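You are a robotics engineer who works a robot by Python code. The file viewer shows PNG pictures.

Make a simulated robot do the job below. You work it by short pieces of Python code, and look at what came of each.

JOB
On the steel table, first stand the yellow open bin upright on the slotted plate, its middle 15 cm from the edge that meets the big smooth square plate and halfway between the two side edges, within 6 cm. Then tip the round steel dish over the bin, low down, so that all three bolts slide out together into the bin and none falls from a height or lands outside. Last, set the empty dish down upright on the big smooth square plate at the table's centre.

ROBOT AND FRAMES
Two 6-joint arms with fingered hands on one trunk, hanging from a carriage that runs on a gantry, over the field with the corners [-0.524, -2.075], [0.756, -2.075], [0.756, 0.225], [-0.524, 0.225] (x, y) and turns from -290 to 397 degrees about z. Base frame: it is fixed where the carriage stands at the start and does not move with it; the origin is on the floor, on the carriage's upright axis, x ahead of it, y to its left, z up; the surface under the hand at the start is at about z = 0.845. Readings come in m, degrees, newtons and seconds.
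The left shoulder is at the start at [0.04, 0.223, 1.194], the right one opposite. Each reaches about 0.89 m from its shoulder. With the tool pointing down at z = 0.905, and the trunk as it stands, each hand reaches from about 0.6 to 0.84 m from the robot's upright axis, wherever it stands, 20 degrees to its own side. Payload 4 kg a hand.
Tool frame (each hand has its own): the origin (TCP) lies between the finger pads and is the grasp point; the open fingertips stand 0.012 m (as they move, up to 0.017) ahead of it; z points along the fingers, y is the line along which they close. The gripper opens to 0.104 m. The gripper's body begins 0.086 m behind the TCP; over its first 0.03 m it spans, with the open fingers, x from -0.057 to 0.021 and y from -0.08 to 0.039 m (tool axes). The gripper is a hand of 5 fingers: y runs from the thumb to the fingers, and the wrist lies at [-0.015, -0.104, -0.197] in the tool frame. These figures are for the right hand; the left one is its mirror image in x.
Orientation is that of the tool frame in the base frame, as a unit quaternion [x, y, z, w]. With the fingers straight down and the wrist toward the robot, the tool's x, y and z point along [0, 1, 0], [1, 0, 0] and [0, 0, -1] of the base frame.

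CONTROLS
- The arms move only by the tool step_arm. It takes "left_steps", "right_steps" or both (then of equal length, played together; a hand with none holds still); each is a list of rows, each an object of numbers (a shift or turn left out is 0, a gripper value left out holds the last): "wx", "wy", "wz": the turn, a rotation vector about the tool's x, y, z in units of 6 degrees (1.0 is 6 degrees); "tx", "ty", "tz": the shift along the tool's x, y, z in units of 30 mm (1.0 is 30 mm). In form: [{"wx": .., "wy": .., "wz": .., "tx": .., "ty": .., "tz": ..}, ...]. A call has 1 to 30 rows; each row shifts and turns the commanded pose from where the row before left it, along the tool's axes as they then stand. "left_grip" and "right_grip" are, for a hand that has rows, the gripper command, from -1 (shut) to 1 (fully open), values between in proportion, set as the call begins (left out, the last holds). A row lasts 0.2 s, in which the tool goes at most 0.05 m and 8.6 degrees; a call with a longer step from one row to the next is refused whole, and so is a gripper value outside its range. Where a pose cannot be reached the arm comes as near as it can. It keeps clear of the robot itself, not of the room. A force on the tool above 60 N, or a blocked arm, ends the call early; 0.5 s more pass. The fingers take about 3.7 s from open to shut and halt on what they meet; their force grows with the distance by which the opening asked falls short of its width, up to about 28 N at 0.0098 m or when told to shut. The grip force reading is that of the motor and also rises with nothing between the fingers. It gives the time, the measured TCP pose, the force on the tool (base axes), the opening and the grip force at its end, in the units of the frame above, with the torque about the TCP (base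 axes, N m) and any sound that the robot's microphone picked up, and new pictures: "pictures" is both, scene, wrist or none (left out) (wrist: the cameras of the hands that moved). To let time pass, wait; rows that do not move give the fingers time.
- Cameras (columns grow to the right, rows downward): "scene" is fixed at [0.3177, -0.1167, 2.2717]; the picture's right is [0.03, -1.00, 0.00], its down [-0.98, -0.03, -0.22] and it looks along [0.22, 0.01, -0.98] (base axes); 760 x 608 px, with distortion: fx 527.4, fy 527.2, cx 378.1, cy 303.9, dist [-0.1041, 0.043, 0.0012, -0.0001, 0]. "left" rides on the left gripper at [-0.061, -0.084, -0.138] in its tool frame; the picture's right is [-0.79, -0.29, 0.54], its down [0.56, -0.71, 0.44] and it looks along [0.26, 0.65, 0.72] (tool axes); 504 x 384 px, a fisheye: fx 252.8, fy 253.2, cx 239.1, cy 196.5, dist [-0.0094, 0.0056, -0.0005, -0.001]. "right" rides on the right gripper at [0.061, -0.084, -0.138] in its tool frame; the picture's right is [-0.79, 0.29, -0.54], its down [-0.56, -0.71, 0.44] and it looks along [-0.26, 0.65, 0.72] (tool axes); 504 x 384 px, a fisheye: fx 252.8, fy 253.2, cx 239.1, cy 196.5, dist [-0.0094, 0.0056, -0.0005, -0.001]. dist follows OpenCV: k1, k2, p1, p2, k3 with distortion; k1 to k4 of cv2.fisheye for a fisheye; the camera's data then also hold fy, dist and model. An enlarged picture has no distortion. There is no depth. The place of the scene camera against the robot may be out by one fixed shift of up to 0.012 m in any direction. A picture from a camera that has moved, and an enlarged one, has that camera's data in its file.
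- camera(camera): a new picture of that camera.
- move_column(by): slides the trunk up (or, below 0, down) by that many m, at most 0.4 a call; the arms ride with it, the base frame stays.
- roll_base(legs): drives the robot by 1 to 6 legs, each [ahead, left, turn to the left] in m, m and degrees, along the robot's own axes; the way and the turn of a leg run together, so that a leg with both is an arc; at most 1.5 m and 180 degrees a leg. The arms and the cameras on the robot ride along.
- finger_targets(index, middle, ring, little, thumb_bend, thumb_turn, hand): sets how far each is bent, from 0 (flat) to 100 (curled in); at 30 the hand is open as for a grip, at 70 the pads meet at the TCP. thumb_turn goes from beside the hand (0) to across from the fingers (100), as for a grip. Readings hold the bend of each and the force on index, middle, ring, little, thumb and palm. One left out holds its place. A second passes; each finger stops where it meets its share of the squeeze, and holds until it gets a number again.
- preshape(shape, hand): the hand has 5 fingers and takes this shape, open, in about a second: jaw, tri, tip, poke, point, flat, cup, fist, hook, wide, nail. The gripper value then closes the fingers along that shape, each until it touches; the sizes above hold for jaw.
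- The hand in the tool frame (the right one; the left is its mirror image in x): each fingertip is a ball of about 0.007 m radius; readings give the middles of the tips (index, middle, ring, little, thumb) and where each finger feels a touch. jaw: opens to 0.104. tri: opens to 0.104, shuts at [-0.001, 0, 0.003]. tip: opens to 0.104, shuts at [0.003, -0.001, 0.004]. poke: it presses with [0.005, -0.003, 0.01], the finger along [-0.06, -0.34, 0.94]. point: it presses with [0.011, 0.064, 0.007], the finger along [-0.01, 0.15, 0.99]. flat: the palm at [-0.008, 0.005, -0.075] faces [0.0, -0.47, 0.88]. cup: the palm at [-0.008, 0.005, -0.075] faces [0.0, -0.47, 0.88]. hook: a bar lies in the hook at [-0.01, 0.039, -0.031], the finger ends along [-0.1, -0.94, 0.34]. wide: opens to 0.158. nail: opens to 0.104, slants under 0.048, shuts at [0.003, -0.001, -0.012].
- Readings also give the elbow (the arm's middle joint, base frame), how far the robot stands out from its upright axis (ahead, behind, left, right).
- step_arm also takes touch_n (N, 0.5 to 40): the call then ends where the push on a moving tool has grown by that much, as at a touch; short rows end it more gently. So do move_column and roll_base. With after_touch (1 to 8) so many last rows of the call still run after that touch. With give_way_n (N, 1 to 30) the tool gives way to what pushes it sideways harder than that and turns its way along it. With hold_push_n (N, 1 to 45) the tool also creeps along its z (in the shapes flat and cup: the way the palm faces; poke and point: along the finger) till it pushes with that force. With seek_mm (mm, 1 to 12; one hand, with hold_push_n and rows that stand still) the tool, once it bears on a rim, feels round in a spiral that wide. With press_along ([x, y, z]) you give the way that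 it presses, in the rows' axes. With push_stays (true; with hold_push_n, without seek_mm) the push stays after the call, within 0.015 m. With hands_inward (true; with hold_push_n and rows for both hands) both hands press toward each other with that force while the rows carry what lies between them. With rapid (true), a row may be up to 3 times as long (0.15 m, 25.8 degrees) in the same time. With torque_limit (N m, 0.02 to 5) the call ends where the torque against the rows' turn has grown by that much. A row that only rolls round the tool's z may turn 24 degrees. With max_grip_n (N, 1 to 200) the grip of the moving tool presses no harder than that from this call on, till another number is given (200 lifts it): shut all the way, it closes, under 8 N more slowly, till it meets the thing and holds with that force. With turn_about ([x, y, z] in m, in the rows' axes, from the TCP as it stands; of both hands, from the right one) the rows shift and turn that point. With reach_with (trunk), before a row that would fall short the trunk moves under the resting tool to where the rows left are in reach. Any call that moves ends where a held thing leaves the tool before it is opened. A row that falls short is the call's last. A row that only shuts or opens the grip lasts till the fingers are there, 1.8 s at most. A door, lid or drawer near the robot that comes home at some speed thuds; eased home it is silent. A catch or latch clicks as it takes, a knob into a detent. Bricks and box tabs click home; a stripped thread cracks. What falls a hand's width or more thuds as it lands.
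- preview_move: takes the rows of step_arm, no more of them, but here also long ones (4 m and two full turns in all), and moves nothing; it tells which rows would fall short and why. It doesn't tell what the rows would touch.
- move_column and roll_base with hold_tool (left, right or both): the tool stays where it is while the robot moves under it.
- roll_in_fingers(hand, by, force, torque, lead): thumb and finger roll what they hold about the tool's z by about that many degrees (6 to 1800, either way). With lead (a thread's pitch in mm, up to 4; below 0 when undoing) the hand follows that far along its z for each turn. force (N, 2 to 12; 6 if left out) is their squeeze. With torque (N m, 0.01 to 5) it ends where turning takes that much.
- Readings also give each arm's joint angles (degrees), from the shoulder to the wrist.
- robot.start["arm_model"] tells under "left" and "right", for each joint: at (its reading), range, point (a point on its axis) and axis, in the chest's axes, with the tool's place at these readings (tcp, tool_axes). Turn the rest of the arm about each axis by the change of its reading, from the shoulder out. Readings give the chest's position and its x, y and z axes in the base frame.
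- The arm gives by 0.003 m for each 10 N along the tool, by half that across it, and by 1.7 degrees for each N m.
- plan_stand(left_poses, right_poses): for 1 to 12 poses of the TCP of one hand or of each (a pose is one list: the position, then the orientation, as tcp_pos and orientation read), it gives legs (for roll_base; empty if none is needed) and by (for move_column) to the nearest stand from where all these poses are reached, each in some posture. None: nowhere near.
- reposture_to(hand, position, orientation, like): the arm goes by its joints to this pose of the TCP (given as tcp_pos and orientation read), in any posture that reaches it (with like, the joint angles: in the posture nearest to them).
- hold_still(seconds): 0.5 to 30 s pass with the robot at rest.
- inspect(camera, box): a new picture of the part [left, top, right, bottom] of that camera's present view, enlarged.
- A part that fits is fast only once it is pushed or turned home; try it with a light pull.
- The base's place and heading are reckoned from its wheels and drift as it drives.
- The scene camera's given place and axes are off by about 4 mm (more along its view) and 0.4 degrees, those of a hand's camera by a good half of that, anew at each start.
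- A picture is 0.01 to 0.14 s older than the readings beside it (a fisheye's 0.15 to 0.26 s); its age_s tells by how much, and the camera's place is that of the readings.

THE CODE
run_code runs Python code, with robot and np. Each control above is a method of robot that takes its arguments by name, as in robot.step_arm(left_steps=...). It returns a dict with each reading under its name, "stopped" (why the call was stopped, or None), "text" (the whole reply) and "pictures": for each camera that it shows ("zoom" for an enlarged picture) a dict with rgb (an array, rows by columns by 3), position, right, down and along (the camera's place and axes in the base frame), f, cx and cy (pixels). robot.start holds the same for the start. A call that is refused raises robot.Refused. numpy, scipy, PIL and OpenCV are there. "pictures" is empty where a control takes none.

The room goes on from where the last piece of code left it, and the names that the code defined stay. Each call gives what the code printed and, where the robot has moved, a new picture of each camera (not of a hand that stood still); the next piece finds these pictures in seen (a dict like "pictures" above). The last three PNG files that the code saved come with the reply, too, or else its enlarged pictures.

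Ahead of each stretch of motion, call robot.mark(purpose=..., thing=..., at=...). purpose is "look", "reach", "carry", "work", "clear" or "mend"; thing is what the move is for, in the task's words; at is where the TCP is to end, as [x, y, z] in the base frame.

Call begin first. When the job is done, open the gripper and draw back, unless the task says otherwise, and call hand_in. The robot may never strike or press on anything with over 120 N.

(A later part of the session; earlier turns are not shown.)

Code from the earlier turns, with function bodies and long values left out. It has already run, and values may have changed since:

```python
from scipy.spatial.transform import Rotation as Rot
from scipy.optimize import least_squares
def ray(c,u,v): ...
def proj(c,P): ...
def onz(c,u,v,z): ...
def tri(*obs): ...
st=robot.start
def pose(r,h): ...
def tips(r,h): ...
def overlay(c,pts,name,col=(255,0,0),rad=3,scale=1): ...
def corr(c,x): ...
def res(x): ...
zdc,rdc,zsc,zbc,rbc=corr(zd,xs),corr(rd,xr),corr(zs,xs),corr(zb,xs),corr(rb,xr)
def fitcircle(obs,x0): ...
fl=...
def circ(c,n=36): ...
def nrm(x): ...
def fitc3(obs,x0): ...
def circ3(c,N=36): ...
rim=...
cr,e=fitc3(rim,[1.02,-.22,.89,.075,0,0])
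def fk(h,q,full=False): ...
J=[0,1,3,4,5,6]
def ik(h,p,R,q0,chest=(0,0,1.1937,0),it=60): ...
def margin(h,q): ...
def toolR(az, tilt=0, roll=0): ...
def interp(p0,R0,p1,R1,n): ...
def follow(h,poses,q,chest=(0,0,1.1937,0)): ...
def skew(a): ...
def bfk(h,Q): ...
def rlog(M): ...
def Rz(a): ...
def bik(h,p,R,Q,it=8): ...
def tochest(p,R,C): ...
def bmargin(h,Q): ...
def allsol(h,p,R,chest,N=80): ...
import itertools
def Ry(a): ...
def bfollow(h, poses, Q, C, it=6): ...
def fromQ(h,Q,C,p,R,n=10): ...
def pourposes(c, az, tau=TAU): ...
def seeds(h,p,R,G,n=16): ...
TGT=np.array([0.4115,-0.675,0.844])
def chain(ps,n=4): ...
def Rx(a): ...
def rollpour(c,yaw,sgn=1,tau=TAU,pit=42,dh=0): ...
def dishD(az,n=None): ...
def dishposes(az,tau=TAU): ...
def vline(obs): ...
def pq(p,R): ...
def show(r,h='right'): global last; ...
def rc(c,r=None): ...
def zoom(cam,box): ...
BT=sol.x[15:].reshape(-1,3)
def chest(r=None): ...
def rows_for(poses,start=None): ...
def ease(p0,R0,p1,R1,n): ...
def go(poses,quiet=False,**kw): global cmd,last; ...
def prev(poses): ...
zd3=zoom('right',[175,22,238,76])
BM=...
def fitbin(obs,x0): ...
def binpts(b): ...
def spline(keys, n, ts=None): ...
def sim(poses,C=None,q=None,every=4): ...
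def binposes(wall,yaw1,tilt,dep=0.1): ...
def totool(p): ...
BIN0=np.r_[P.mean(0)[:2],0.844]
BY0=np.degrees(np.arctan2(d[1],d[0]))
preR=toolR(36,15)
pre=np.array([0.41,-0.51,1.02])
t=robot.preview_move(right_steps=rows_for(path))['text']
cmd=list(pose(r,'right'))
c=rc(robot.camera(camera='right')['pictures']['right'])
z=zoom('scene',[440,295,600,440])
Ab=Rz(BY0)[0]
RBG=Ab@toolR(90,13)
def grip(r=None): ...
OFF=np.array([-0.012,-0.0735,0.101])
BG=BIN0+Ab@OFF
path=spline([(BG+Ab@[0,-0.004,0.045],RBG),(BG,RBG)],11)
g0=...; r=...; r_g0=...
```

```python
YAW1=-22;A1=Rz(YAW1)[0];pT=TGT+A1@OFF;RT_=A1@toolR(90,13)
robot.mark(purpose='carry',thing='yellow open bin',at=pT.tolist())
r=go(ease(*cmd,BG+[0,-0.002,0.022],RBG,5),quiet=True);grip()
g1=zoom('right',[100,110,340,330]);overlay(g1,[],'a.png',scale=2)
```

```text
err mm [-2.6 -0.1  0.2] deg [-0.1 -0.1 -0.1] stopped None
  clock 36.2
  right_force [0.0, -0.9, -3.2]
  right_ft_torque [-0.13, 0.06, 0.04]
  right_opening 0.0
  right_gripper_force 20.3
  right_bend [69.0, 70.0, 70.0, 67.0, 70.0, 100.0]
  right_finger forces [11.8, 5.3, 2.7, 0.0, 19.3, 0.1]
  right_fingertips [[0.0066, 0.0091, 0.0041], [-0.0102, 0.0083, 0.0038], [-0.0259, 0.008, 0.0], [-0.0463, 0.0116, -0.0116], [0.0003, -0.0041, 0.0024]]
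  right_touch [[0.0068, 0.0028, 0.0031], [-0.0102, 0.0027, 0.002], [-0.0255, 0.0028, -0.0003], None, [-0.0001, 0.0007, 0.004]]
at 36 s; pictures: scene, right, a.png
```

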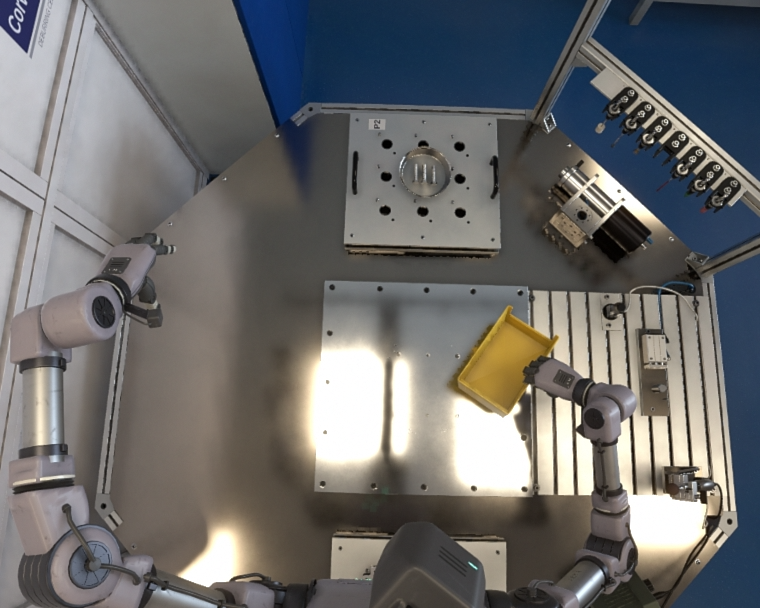

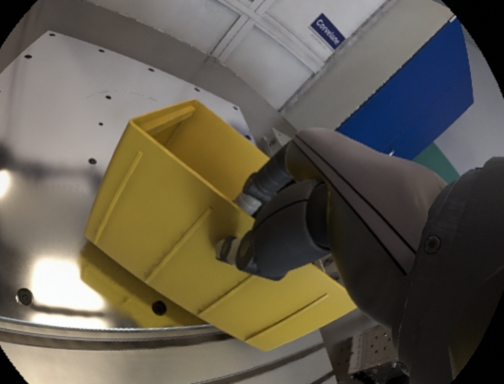

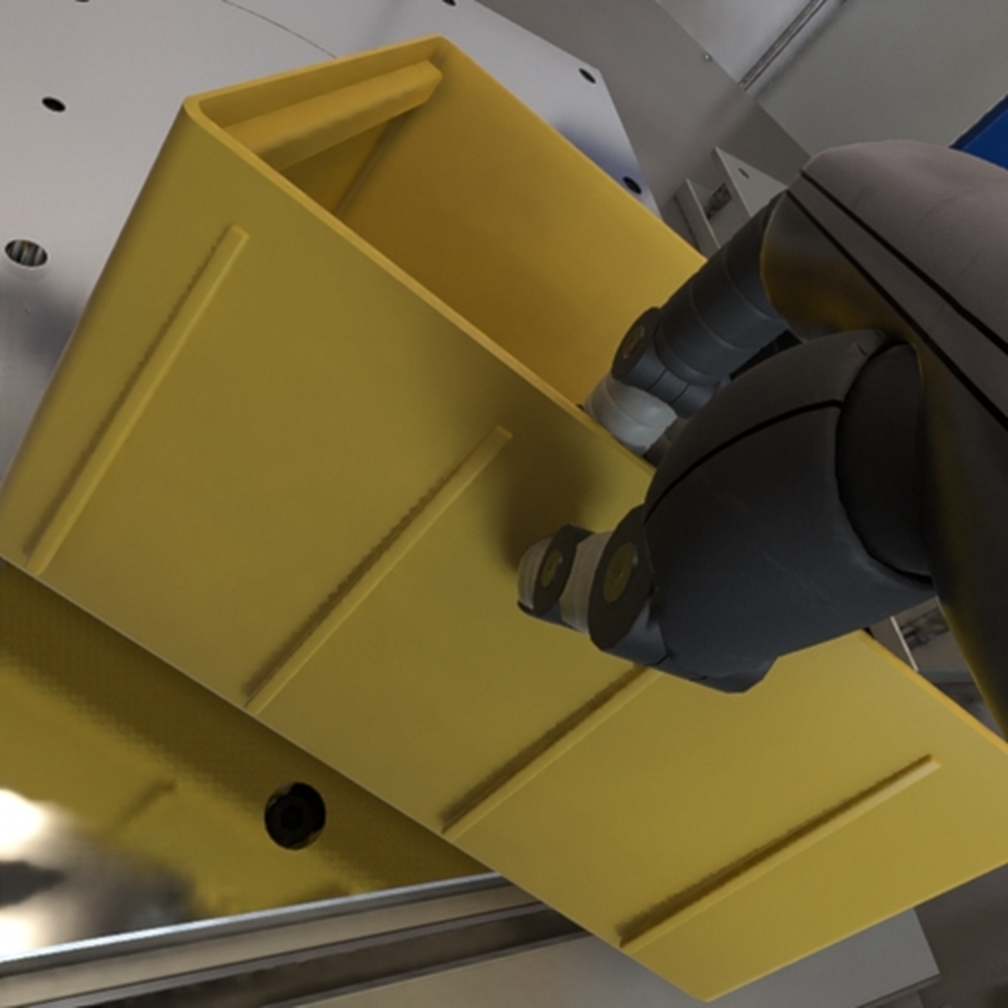

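```python
# features on the gripped wall, taken from the picture before the lift
f0=[(137,122),(208,256),(495,450),(931,746),(50,560),(270,679),(463,785),(632,874),(712,912)]
f1=[(187,101),(238,230),(503,430),(935,762),(29,571),(249,706),(445,832),(622,945),(707,1000)]
p0_,R0_=pose(r_g0,'right');yw=(Ab.T@(p0_+R0_@[0,0.0003,0.0039]-BIN0))[1];print('wall y',yw)
def onwall(c,u,v,y):
    o,d=ray(c,u,v);o=Ab.T@(o-BIN0);d=Ab.T@d;return o+d*(y-o[1])/d[1]
for i,(u,v) in enumerate(f0):BM['w%d'%i]=onwall(g0,u/2,v/2,yw).tolist();print(np.array(BM['w%d'%i]))
b1,e=fitbin([(g1,'w%d'%i,u/2,v/2) for i,(u,v) in enumerate(f1)],np.r_[BIN0,0,0,BY0]);print(b1,e);print(binpts(b1))
z=zoom('scene',[445,295,590,430]);overlay(z,binpts(b1),'a.png')
z=zoom('scene',[505,345,565,400]);overlay(z,tips(last,'right'),'b.png')
z=zoom('right',[205,165,295,275]);overlay(z,tips(last,'right'),'c.png',scale=2)
```

```text
wall y -0.07482790089607505
[-0.1157 -0.0748  0.1278]
[-0.0986 -0.0748  0.1135]
[-0.041  -0.0748  0.1128]
[ 0.0764 -0.0748  0.1111]
[-0.0981 -0.0748  0.0088]
[-0.0408 -0.0748  0.008 ]
[ 0.018  -0.0748  0.0065]
[ 0.0759 -0.0748  0.0068]
[ 0.1043 -0.0748  0.0089]
[  0.4671  -0.4424   0.8558  -8.2124  -0.1144 -33.8198] [0.001  0.0003 0.0005 0.0006 0.0009 0.0007 0.001  0.0004 0.0013]
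[[ 0.4211 -0.3032  0.9689]
 [ 0.3406 -0.4232  0.9898]
 [ 0.613  -0.4317  0.9694]
 [ 0.5325 -0.5518  0.9902]
 [ 0.4115 -0.3179  0.8472]
 [ 0.331  -0.4379  0.868 ]
 [ 0.6033 -0.4467  0.8456]
 [ 0.5228 -0.5667  0.8665]]
at 36 s; pictures: a.png, b.png, c.png
```

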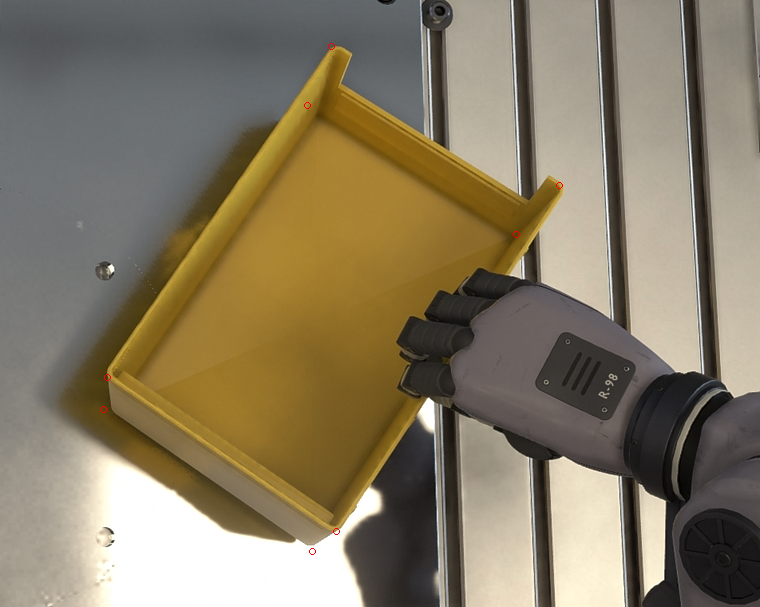

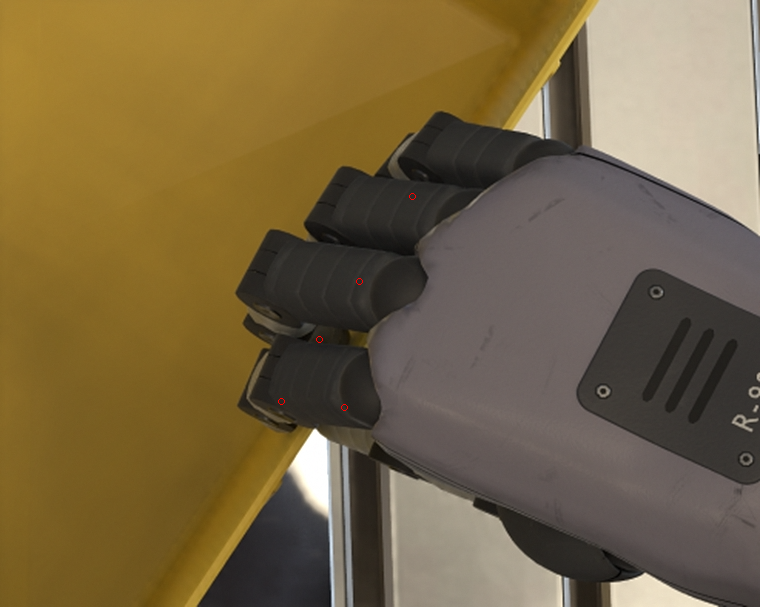

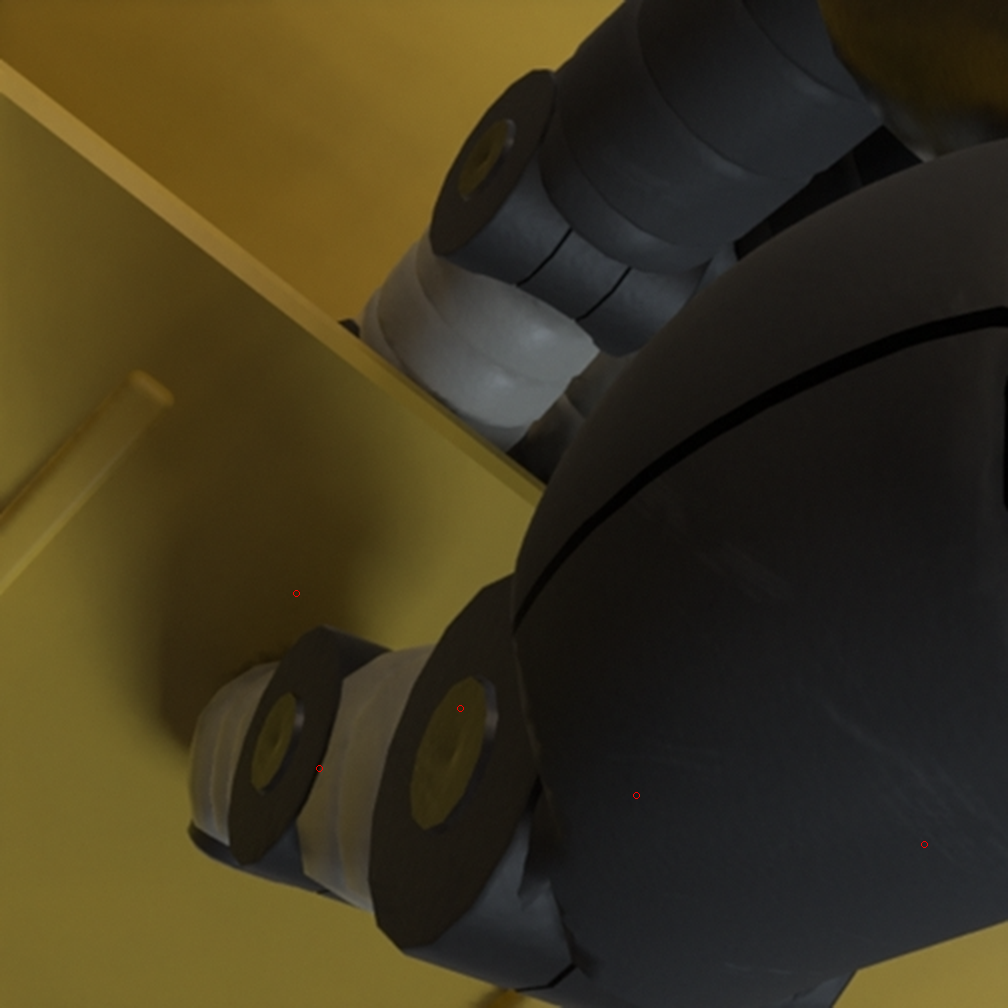

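```python
r=go(ease(*cmd,cmd[0]+[-0.005,-0.03,0.002],toolR(90+BY0+2,22),7),quiet=True);grip()
g2=zoom('right',[100,110,340,330]);overlay(g2,[],'a.png',scale=2)
z=zoom('right',[205,165,295,275]);overlay(z,tips(last,'right'),'c.png',scale=2)
```

```text
err mm [-3.6 -0.8 -0.6] deg [0.1 0.  0. ] stopped None
  clock 37.9
  right_force [0.0, 0.0, -4.8]
  right_ft_torque [-0.21, 0.15, -0.05]
  right_opening 0.0
  right_gripper_force 20.3
  right_bend [68.0, 70.0, 70.0, 67.0, 70.0, 100.0]
  right_finger forces [13.9, 4.9, 2.6, 0.0, 21.3, 0.0]
  right_fingertips [[0.0066, 0.0091, 0.0041], [-0.0102, 0.0083, 0.0038], [-0.026, 0.0066, 0.001], [-0.0463, 0.0116, -0.0116], [-0.0002, -0.0049, 0.0025]]
  right_touch [[0.0069, 0.0042, 0.0028], [-0.0091, 0.002, 0.0024], [-0.0263, 0.0032, -0.0024], None, [-0.0004, -0.0002, 0.0041]]
at 38 s; pictures: scene, right, a.png, c.png
```

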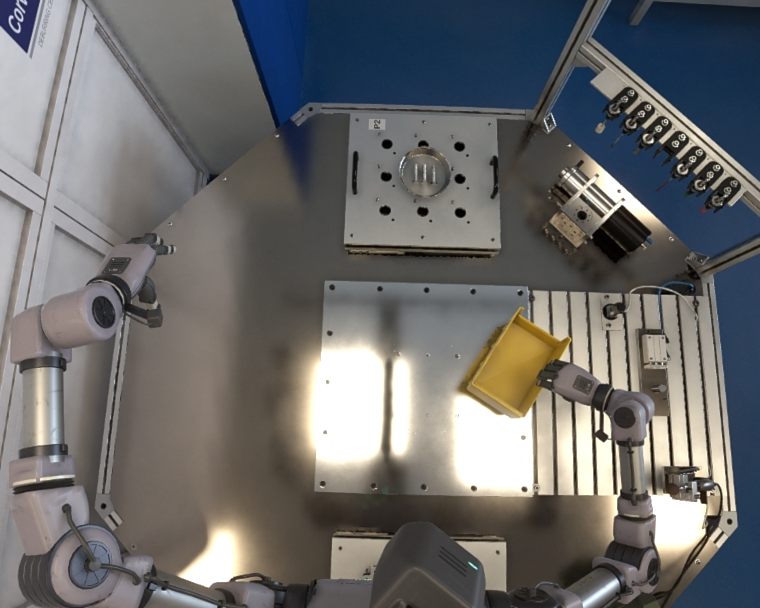

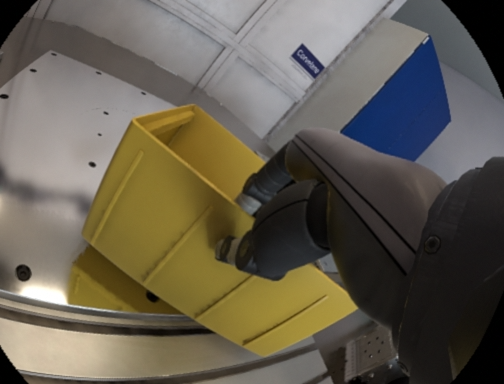

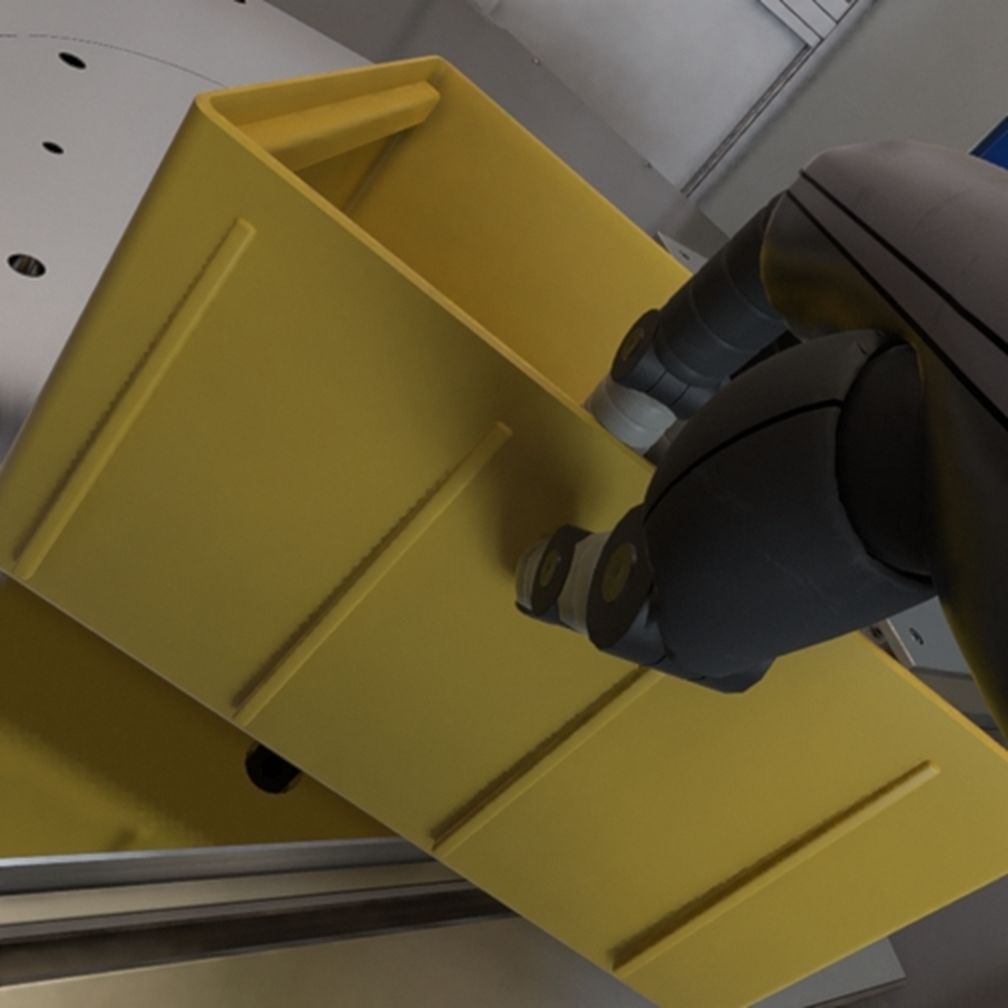

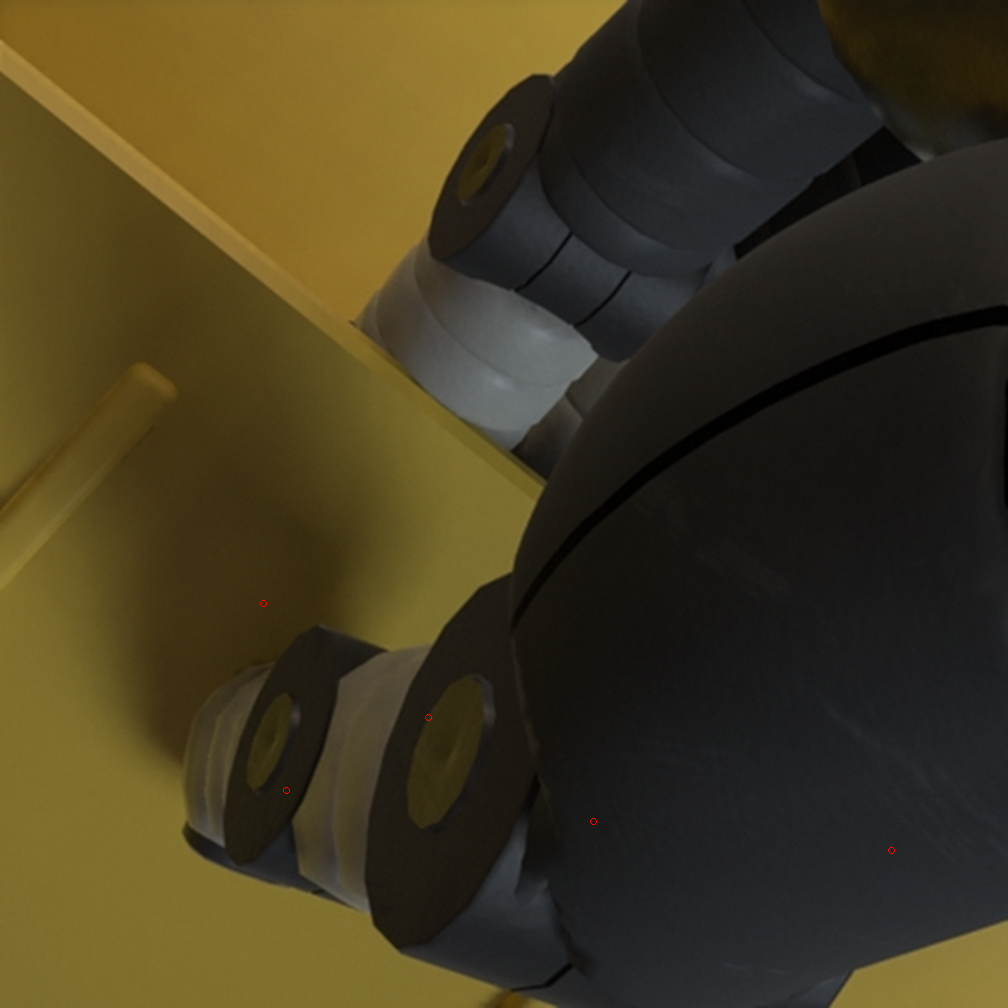

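```python
f2=[(196,97),(243,222),(503,426),(934,766),(16,579),(236,715),(435,848),(614,968)]
b2,e=fitbin([(g2,'w%d'%i,u/2,v/2) for i,(u,v) in enumerate(f2)],np.r_[BIN0,0,0,BY0]);print(b2,e);print(binpts(b2)[4:])
pm,Rm=pose(last,'right');cmd=[pm,cmd[1]]
Rb=Rot.from_euler('xyz',b2[3:],degrees=True).as_matrix()
YAW1=-29;dR=Rz(YAW1)[0]@Rb.T;pT=TGT+dR@(pm-b2[:3]);RT_=dR@cmd[1]
print(pT,Rot.from_matrix(RT_@toolR(0).T).as_euler('xyz',degrees=True));print(binpts(np.r_[TGT,0,0,YAW1])[4:])
path=spline([(pT+[0.008,0.04,0.026],RT_),(pT+[0,0,0.012],RT_)],22)
sim(path,every=6);t=robot.preview_move(right_steps=rows_for(path+[(pT,RT_)]))['text'];print(t)
assert 'every row' in t and binpts(b2)[4:,2].min()>0.855
robot.mark(purpose='carry',thing='yellow open bin',at=pT.tolist())
r=go(path,quiet=True);grip()
g3=zoom('right',[100,110,340,330]);overlay(g3,[],'a.png',scale=2)
z=zoom('scene',[510,260,750,530]);overlay(z,binpts(np.r_[TGT+[0,0,0.012],0,0,YAW1]),'b.png')
```

```text
[  0.4654  -0.4603   0.8667  -1.6583   1.4627 -32.2677] [0.0013 0.0002 0.0003 0.0008 0.0007 0.0011 0.0007 0.0007]
[[ 0.4067 -0.3369  0.8696]
 [ 0.3289 -0.4604  0.8738]
 [ 0.6019 -0.4602  0.8617]
 [ 0.5241 -0.5837  0.8659]]
[ 0.3624 -0.7358  0.9432] [ -1.7533 -23.5083  66.9066]
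[[ 0.3459 -0.5552  0.846 ]
 [ 0.2751 -0.6829  0.846 ]
 [ 0.5479 -0.6671  0.844 ]
 [ 0.4771 -0.7948  0.844 ]]
maxerr 0.0002 maxstep [4. 1. 5. 3. 3. 3.] margin 13.0 low elbow/wrist 1.13 1.095
   [  3.  59.  90. 115. -70. -74.] [ 0.0265 -0.6705  1.1598]
   [  6.  63.  76. 122. -79. -86.] [ 0.0338 -0.6797  1.1787]
   [ 17.  61.  57. 117. -93. -94.] [ 0.0644 -0.6747  1.1812]
   [  28.   57.   41.  107. -102. -102.] [ 0.1016 -0.6636  1.1834]
every row is in reach
right fingertips at the last pose, as now bent (base frame): [[0.363, -0.724, 0.944], [0.377, -0.731, 0.944], [0.391, -0.74, 0.948], [0.409, -0.748, 0.961], [0.363, -0.738, 0.94]]
err mm [ 0.6 -0.1 -0.6] deg [-0.2  0.1 -0.1] stopped None
  clock 42.6
  right_force [-0.4, -0.3, -4.3]
  right_ft_torque [-0.24, 0.18, -0.01]
  right_opening 0.0
  right_gripper_force 20.4
  right_bend [69.0, 70.0, 70.0, 67.0, 70.0, 100.0]
  right_finger forces [14.2, 6.4, 2.0, 0.2, 22.9, 0.0]
  right_fingertips [[0.006, 0.0075, 0.0042], [-0.0107, 0.0068, 0.0038], [-0.0261, 0.0076, 0.0012], [-0.0463, 0.0116, -0.0116], [-0.0005, -0.0047, 0.0029]]
  right_touch [[0.007, 0.0038, 0.0021], [-0.0101, 0.0027, 0.0021], [-0.0262, 0.0032, -0.0023], None, [-0.0002, -0.0011, 0.0057]]
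at 43 s; pictures: scene, right, a.png, b.png
```

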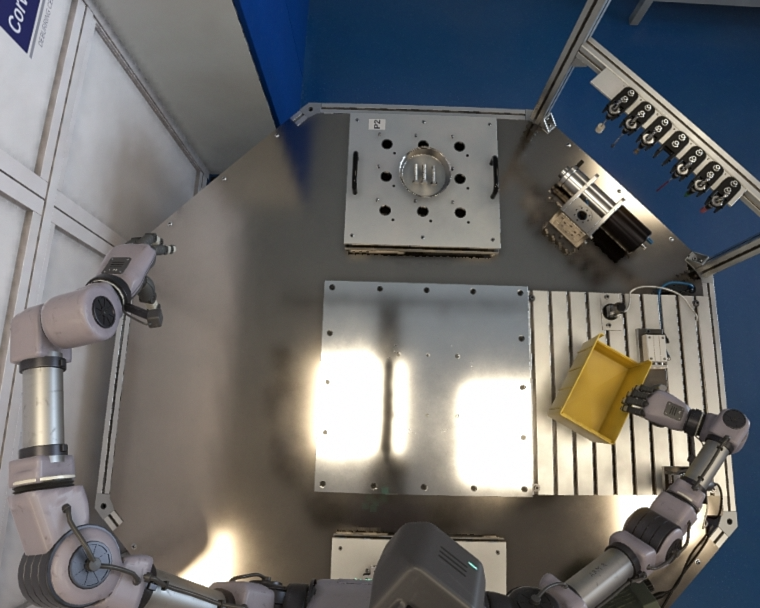

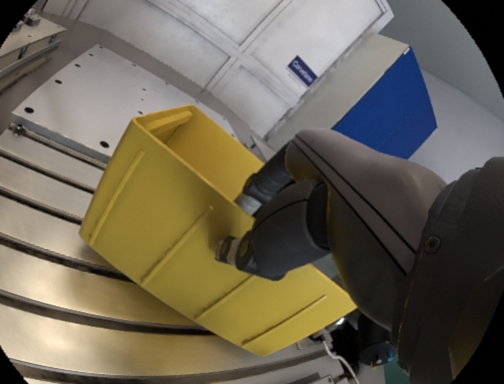

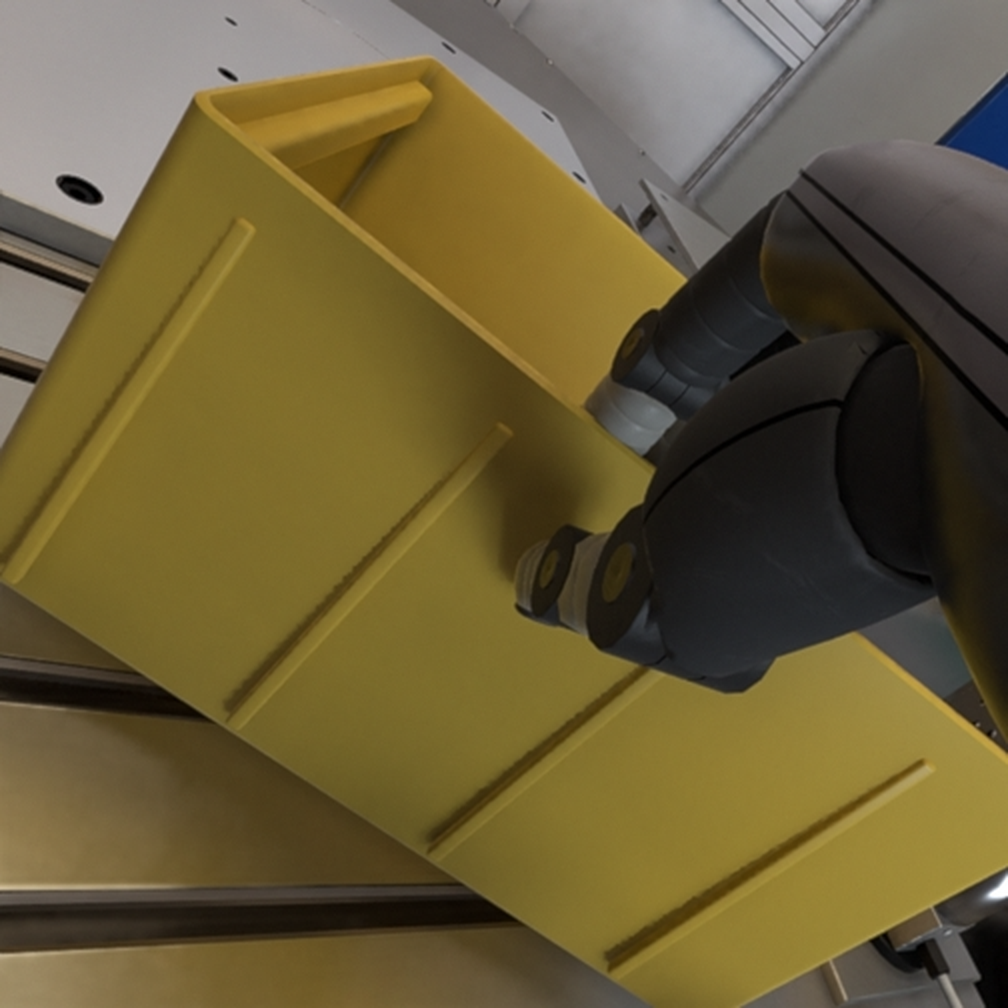

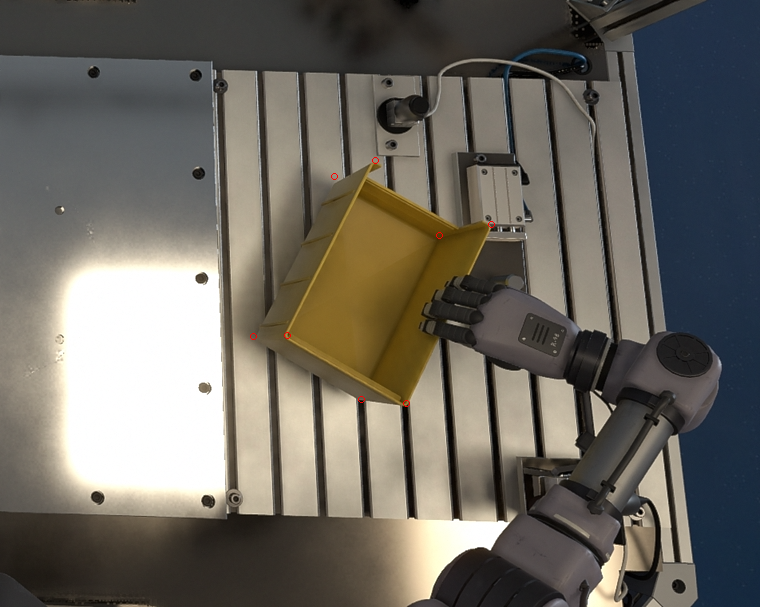

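```python
r=go(interp(cmd[0],cmd[1],cmd[0]+[0,0,-0.024],cmd[1],10),touch_n=3.5,quiet=True);grip();print(r['right_tcp_pos'])
```

```text
err mm [1.3 1.3 0.9] deg [-0.1 -0.  -0.1] stopped None
  clock 45.0
  right_force [0.0, -0.8, -2.4]
  right_ft_torque [-0.19, 0.11, 0.01]
  right_opening 0.0
  right_gripper_force 20.1
  right_bend [70.0, 70.0, 70.0, 67.0, 70.0, 100.0]
  right_finger forces [13.5, 6.6, 1.9, 0.0, 22.0, 0.1]
  right_fingertips [[0.006, 0.0075, 0.0042], [-0.0107, 0.0068, 0.0038], [-0.0261, 0.0076, 0.0012], [-0.0463, 0.0116, -0.0116], [-0.0005, -0.0047, 0.0029]]
  right_touch [[0.0063, 0.004, 0.0021], [-0.0101, 0.0027, 0.0019], [-0.0258, 0.0027, -0.0016], None, [-0.0002, -0.0005, 0.0051]]
[0.3637, -0.7345, 0.9321]
at 45 s; pictures: scene, right
```

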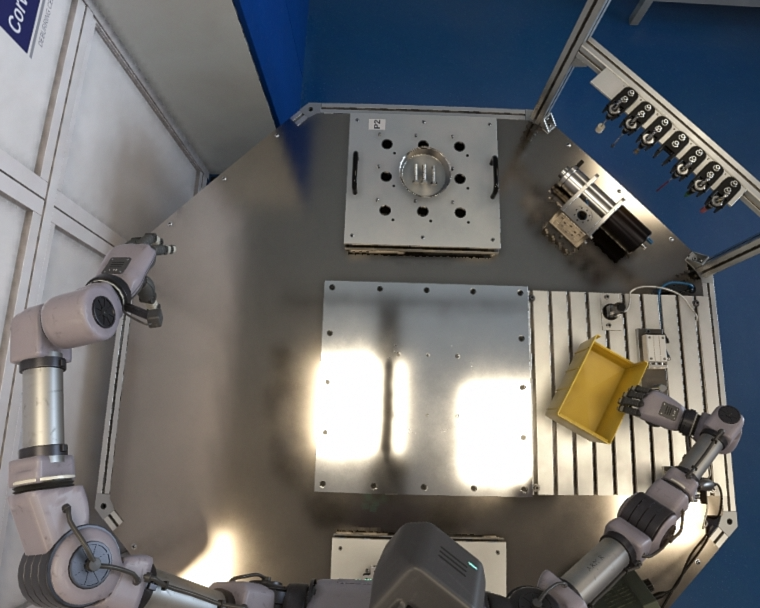

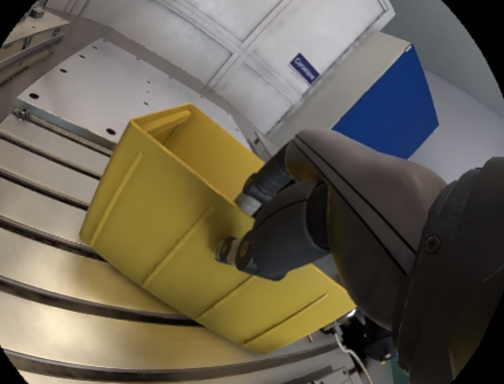

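```python
r=go(interp(cmd[0],cmd[1],cmd[0]+[0,0,-0.008],cmd[1],6),touch_n=3,quiet=True);grip();print(r['right_tcp_pos'])
```

```text
err mm [1.9 0.9 6.6] deg [-0.   0.1 -0.2] stopped stopped in row 5 (right hand): the force on the tool changed by as much as was asked; the commanded pose now lies on the row's line, as far along as the tool got
  clock 46.5
  right_force [0.0, 0.2, -2.1]
  right_ft_torque [-0.11, 0.05, -0.01]
  right_opening 0.0
  right_gripper_force 19.7
  right_bend [70.0, 70.0, 70.0, 67.0, 70.0, 100.0]
  right_finger forces [13.1, 6.8, 1.9, 0.0, 21.3, 0.0]
  right_fingertips [[0.006, 0.0075, 0.0042], [-0.0103, 0.007, 0.0029], [-0.0267, 0.0073, 0.0006], [-0.0463, 0.0116, -0.0116], [-0.0005, -0.0047, 0.0029]]
  right_touch [[0.0069, 0.0041, 0.0016], [-0.0098, 0.0034, 0.0016], [-0.0261, 0.0016, -0.0009], None, [0.0002, -0.0007, 0.0043]]
 ** stopped in row 5 (right hand) the force on the tool changed by as much as was asked; the commanded pose now lies on the row's line, as far along as the tool got
[0.3643, -0.7349, 0.9298]
at 47 s; pictures: scene
```

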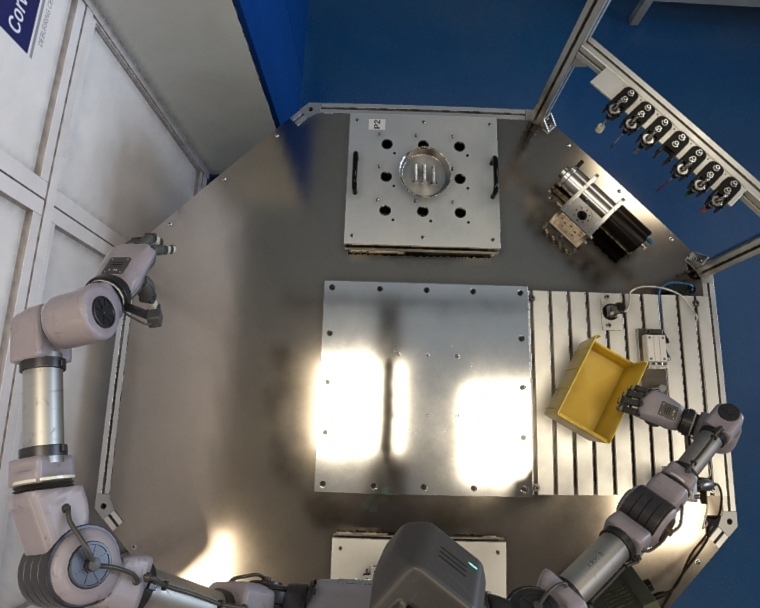

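```python
def circ_res(c,u,v,cen,n,r):
    p,d=ray(c,u,v);q=p+d*((cen-p)@n)/(d@n);return np.linalg.norm(q-cen)-r
def pixres(c,uv,cen,n,r):
    e1=np.cross([0,1,0.01],n);e1/=np.linalg.norm(e1);e2=np.cross(n,e1);a=np.linspace(0,2*np.pi,721)
    U=proj(c,cen+r*(np.outer(np.cos(a),e1)+np.outer(np.sin(a),e2)));o=[]
    for p in np.array(uv,float):
        i=np.argmin(((U[:-1]-p)**2).sum(1));t=U[i+1]-U[i];t/=np.linalg.norm(t);o.append((p-U[i])@[t[1],-t[0]])
    return o
h2=lambda L:[(u/2,v/2) for u,v in L]
rimS=[(u,v) for c,u,v in rim if c is zdc];rimR=[(u,v) for c,u,v in rim if c is rdc]
flS=[(u,v) for c,u,v in fl if c is zdc];flR=[(u,v) for c,u,v in fl if c is rdc]
rim3=h2([(320,189),(216,270),(240,390),(350,555),(500,700),(700,788),(814,690),(750,512),(600,340),(450,232)])
fl3=h2([(310,349),(250,359),(450,412),(560,505),(660,630),(706,740)])
bot3=h2([(203,440),(250,585),(350,700),(450,780),(600,845)]);botR=h2([(307,520),(340,625),(420,720),(500,772),(580,792)])
def f(x):
    n=nrm(x);c3=corr(zd3,np.r_[0,0,0,x[10:13]]);cen=x[:3];o=[]
    o+=pixres(zdc,rimS,cen,n,x[3])+pixres(rdc,rimR,cen,n,x[3])+pixres(c3,rim3,cen,n,x[3])
    o+=pixres(zdc,flS,cen-n*x[6],n,x[7])+pixres(rdc,flR,cen-n*x[6],n,x[7])+pixres(c3,fl3,cen-n*x[6],n,x[7])
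    o+=pixres(rdc,botR,cen-n*x[8],n,x[9])+pixres(c3,bot3,cen-n*x[8],n,x[9])
    return o+list(x[10:13]/0.02)
s=least_squares(f,np.r_[cr,0.03,0.064,0.035,0.066,0,0,0],x_scale=0.01);print(s.x,np.abs(s.fun).max());cr2=s.x.copy()
DC=cr2[:3].copy();DN=nrm(cr2)
c3=corr(zd3,np.r_[0,0,0,cr2[10:13]])
overlay(c3,np.r_[circ3(cr2),circ3(np.r_[DC-DN*cr2[6],cr2[7],cr2[4:6]]),circ3(np.r_[DC-DN*cr2[8],cr2[9],cr2[4:6]])],'a.png',scale=2,rad=2)
print('lowest bottom',circ3(np.r_[DC-DN*cr2[8],cr2[9],cr2[4:6]])[:,2].min())
for n,(u,v) in dict(b1h=(312,381),b1t=(314,246),b2h=(372,383),b3h=(439,392),b3t=(435,258)).items():
    p,d=ray(zdc,u,v);cen=DC-DN*(cr2[6]-0.008);print(n,p+d*((cen-p)@DN)/(d@DN)-cen)
```

```text
[ 1.0121 -0.225   0.8994  0.0752 -0.1307 -0.0818  0.0295  0.0637  0.0295  0.0638  0.0006 -0.0165 -0.0083] 2.760876945074698
lowest bottom 0.8604756182190059
b1h [-0.0274  0.0246 -0.0016]
b1t [0.0293 0.0251 0.0059]
b2h [-0.0267 -0.0002 -0.0035]
b3h [-0.0287 -0.0281 -0.006 ]
b3t [ 0.0275 -0.0253  0.0015]
at 47 s; pictures: a.png
```

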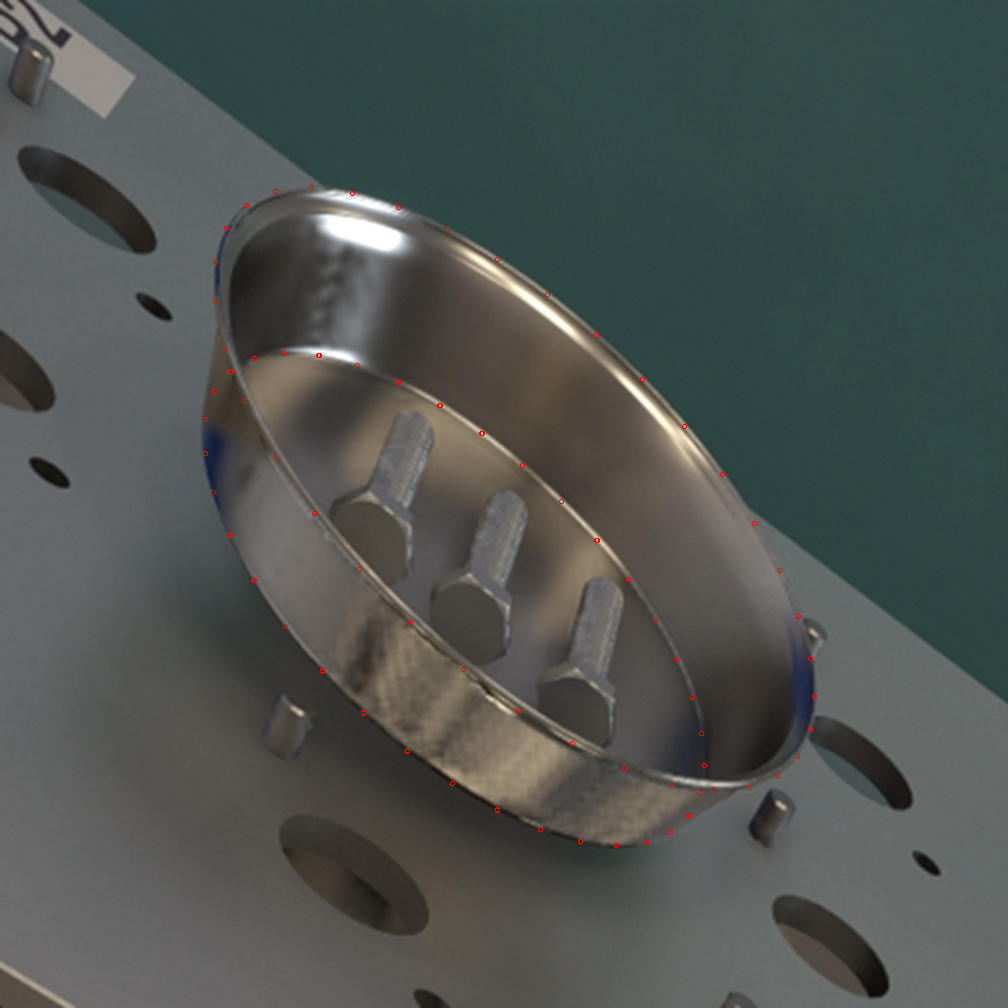

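```python
TD=np.array([-0.0665,0,-0.022])
def capsule(a,b,n=5):return [np.array(a)+(np.array(b)-np.array(a))*s for s in np.linspace(0,1,n)]
HP=[]
for ch in ([(0.006,0.0075,0.004,.007),(0.007,0.014,-0.014,.008),(0.009,0.021,-0.037,.009),(0.012,0.022,-0.078,.013),(0.002,-0.055,-0.131,.024)],
           [(-0.01,0.007,0.004,.007),(-0.01,0.034,-0.034,.009),(-0.01,0.025,-0.075,.014),(-0.015,-0.055,-0.131,.036),(-0.015,-0.085,-0.17,.042),(-0.015,-0.104,-0.197,.055)],
           [(-0.026,0.01,0,.007),(-0.029,0.032,-0.036,.009),(-0.03,0.023,-0.078,.013)],
           [(-0.051,0.038,-0.013,.007),(-0.049,0.036,-0.05,.009),(-0.047,0.018,-0.08,.012),(-0.033,-0.055,-0.131,.024)],
           [(0,-0.005,0.003,.007),(0,-0.019,-0.02,.009),(0,-0.034,-0.05,.012),(0.005,-0.035,-0.1,.02)],
           [(0.061,-0.084,-0.138,.025),(0.02,-0.07,-0.145,.012)]):
    for a,b in zip(ch[:-1],ch[1:]):HP+=capsule(a,b)
HP=np.array(HP)
aa=np.linspace(0,2*np.pi,72,endpoint=False)
DP=np.vstack([np.stack([r_*np.cos(aa),r_*np.sin(aa),0*aa-d_],1) for r_,d_ in((0.0752,0),(0.069,0.015),(0.0645,0.03),(0.043,0.042))])
def boxd(P,lo,hi):
    c=(np.array(lo)+hi)/2;h=(np.array(hi)-lo)/2;q=np.abs(P-c)-h
    return np.linalg.norm(np.maximum(q,0),axis=1)+np.minimum(q.max(1),0)
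def bind(P,bc,by):
    Q=(P-bc)@Rz(by)[0]
    W=[([-.117,.070,0],[.117,.076,.127]),([-.117,-.076,0],[.117,-.070,.127]),([-.117,-.075,0],[-.101,.075,.127]),([.102,-.075,0],[.117,.075,.07]),([.108,.06,0],[.117,.075,.127]),([.108,-.075,0],[.117,-.06,.127]),([-.117,-.075,-.02],[.117,.075,.008])]
    return np.min([boxd(Q,a,b) for a,b in W],0)
def clear(p,R,dc,D,bc,by):
    return round(float(bind(dc+DP@D.T,bc,by).min()),3),round(float((bind(p+HP[:,:3]@R.T,bc,by)-HP[:,3]).min()),3)
def pourpose(bc,by,th,psi,mis,lx,ly,lz,tau=None,sgn=1,hy=9):
    # sgn=1: pour to the bin's left
    if tau is None:tau=18+min(23,0.28*np.cos(np.radians(th))/0.0065)
    D=Rz(by+sgn*(90-mis))[0]@Ry(th)@Rz(-sgn*psi)[0]
    lip=bc+Rz(by)[0]@[lx,sgn*ly,lz];dc=lip-D@Rz(sgn*psi)[0]@[0.075,0,0]
    return dc+D@TD,D@toolR(hy,tau),dc,D
BC=np.array([0.412,-0.674,0.829]);BY=-29
KEY=[(0,45,55,0.045,0.03,0.19),(20,45,52,0.04,0.03,0.155),(40,42,42,0.03,0.03,0.125),(58,40,30,0.02,0.025,0.085),(72,38,22,0.012,0.005,0.055),(90,36,20,0.008,-0.02,0.045),(105,36,20,0.005,-0.035,0.05),(115,36,20,0.0,-0.04,0.06)]
for sgn in (1,-1):
  for k in KEY:
    p,R,dc,D=pourpose(BC,BY,*k,sgn=sgn);a=R@[0,.6,.8];print(k[0],p,clear(p,R,dc,D,BC,BY),'axis heading/pitch',np.degrees([np.arctan2(a[1],a[0]),-np.arcsin(a[2])]).round())
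def dishposes(az=0,tau=30,hy=9):
    D=dishD(az);p=DC+D@TD;R=D@toolR(hy,tau)
    return [(p+D@[-0.02,0,0.06],R),(p,R),(p+[0,0,0.03],toolR(az+hy,41))]
G=np.array(list(itertools.product(np.arange(0.1,0.51,0.05),np.arange(-0.2,0.21,0.05),[1.3333,1.27,1.4],[0,-10,-20,-30,-40,-50])))
dp=dishposes();C0,Q1=seeds('right',*dp[0],G,n=10);ok=Q1[:,5]<0;C0,Q1=C0[ok],Q1[ok]
i1,Q2,m1,s1,l1=bfollow('right',chain(dp,4),Q1,C0);print(len(C0),len(i1))
for sgn in (1,-1):
    pp=[pourpose(BC,BY,*k,sgn=sgn)[:2] for k in KEY]
    i2,Q3,m2,s2,l2=bfollow('right',chain([dp[-1],pp[0]],25),Q2,C0[i1])
    i3,Q4,m3,s3,l3=bfollow('right',chain(pp,4),Q3,C0[i1][i2]);print(sgn,len(i2),len(i3))
    if len(i3):
        C=C0[i1][i2][i3];m=np.min([m1[i2][i3],m2[i3],m3],0);s_=np.max([s1[i2][i3],s2[i3],s3],0)
        for k in np.argsort(s_/2-np.minimum(m,20))[:8]:print(C[k],m[k].round(),s_[k].round(),Q2[i2][i3][k][J].round(),Q3[i3][k][J].round(),Q4[k][J].round())
```

```text
0 [ 0.3396 -0.6356  0.997 ] (0.025, 0.032) axis heading/pitch [-30.  12.]
20 [ 0.3335 -0.6398  1.0051] (0.019, 0.039) axis heading/pitch [-32.  28.]
40 [ 0.3348 -0.6559  1.0171] (0.016, 0.054) axis heading/pitch [-28.  43.]
58 [ 0.3464 -0.6692  1.0091] (0.007, 0.056) axis heading/pitch [-31.  55.]
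72 [ 0.3523 -0.6816  0.9984] (-0.002, 0.043) axis heading/pitch [-64.  63.]
90 [ 0.3671 -0.6803  1.0028] (-0.003, 0.034) axis heading/pitch [-106.   47.]
105 [ 0.3829 -0.6696  1.0091] (-0.003, 0.006) axis heading/pitch [-119.   24.]
115 [ 0.393  -0.6569  1.015 ] (0.0, -0.005) axis heading/pitch [-123.    8.]
0 [ 0.3411 -0.633   0.997 ] (0.025, 0.032) axis heading/pitch [-10.  12.]
20 [ 0.3414 -0.6255  1.0051] (0.019, 0.039) axis heading/pitch [-8. 23.]
40 [ 0.3557 -0.6181  1.0171] (0.016, 0.053) axis heading/pitch [-11.  34.]
58 [ 0.3731 -0.6209  1.0091] (0.007, 0.041) axis heading/pitch [-11.  41.]
72 [ 0.3868 -0.6194  0.9984] (-0.002, 0.029) axis heading/pitch [ 6. 46.]
90 [ 0.3935 -0.6325  1.0028] (-0.003, 0.008) axis heading/pitch [36. 35.]
105 [ 0.3928 -0.6516  1.0091] (-0.003, -0.006) axis heading/pitch [50. 17.]
115 [ 0.3874 -0.667   1.015 ] (0.0, -0.008) axis heading/pitch [56.  3.]
475 364
1 10 10
[  0.5      0.2      1.3333 -50.    ] 8.0 11.0 [ 24. -15.  70.  58. -56. -76.] [ 27.  58.  37. 129. -62. -90.] [ 36.  18.  34. -77. -57. -49.]
[  0.45     0.2      1.3333 -50.    ] 6.0 11.0 [ 33. -17.  54.  61. -50. -81.] [ 23.  56.  49. 127. -53. -84.] [ 44.  13.  22. -84. -59. -43.]
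[  0.5    0.15   1.4  -50.  ] 6.0 12.0 [ 21. -17.  62.  63. -50. -88.] [ 11.  58.  45. 143. -57. -98.] [ 29.  15.  35. -81. -59. -41.]
[  0.45   0.2    1.4  -40.  ] 7.0 15.0 [ 30.  -6.  50.  77. -44. -91.] [  19.   60.   24.  144.  -64. -104.] [ 38.  22.  14. -81. -58. -30.]
[  0.5    0.2    1.27 -50.  ] 5.0 10.0 [ 23. -18.  82.  50. -62. -65.] [ 18.  66.  53. 135. -55. -80.] [ 34.  18.  49. -68. -60. -64.]
[  0.45   0.2    1.27 -50.  ] 3.0 10.0 [ 31. -20.  68.  50. -56. -68.] [ 18.  63.  62. 129. -48. -74.] [ 40.  14.  40. -74. -62. -60.]
[  0.4    0.2    1.27 -50.  ] 1.0 10.0 [ 41. -21.  50.  55. -48. -74.] [ 20.  59.  68. 118. -43. -65.] [ 48.  10.  28. -81. -63. -54.]
[  0.5      0.15     1.3333 -50.    ] 2.0 11.0 [ 17. -21.  78.  51. -57. -75.] [  0.  68.  59. 154. -48. -94.] [ 25.  16.  53. -72. -62. -58.]
-1 4 0
at 47 s; pictures: none, as the robot has not moved
```

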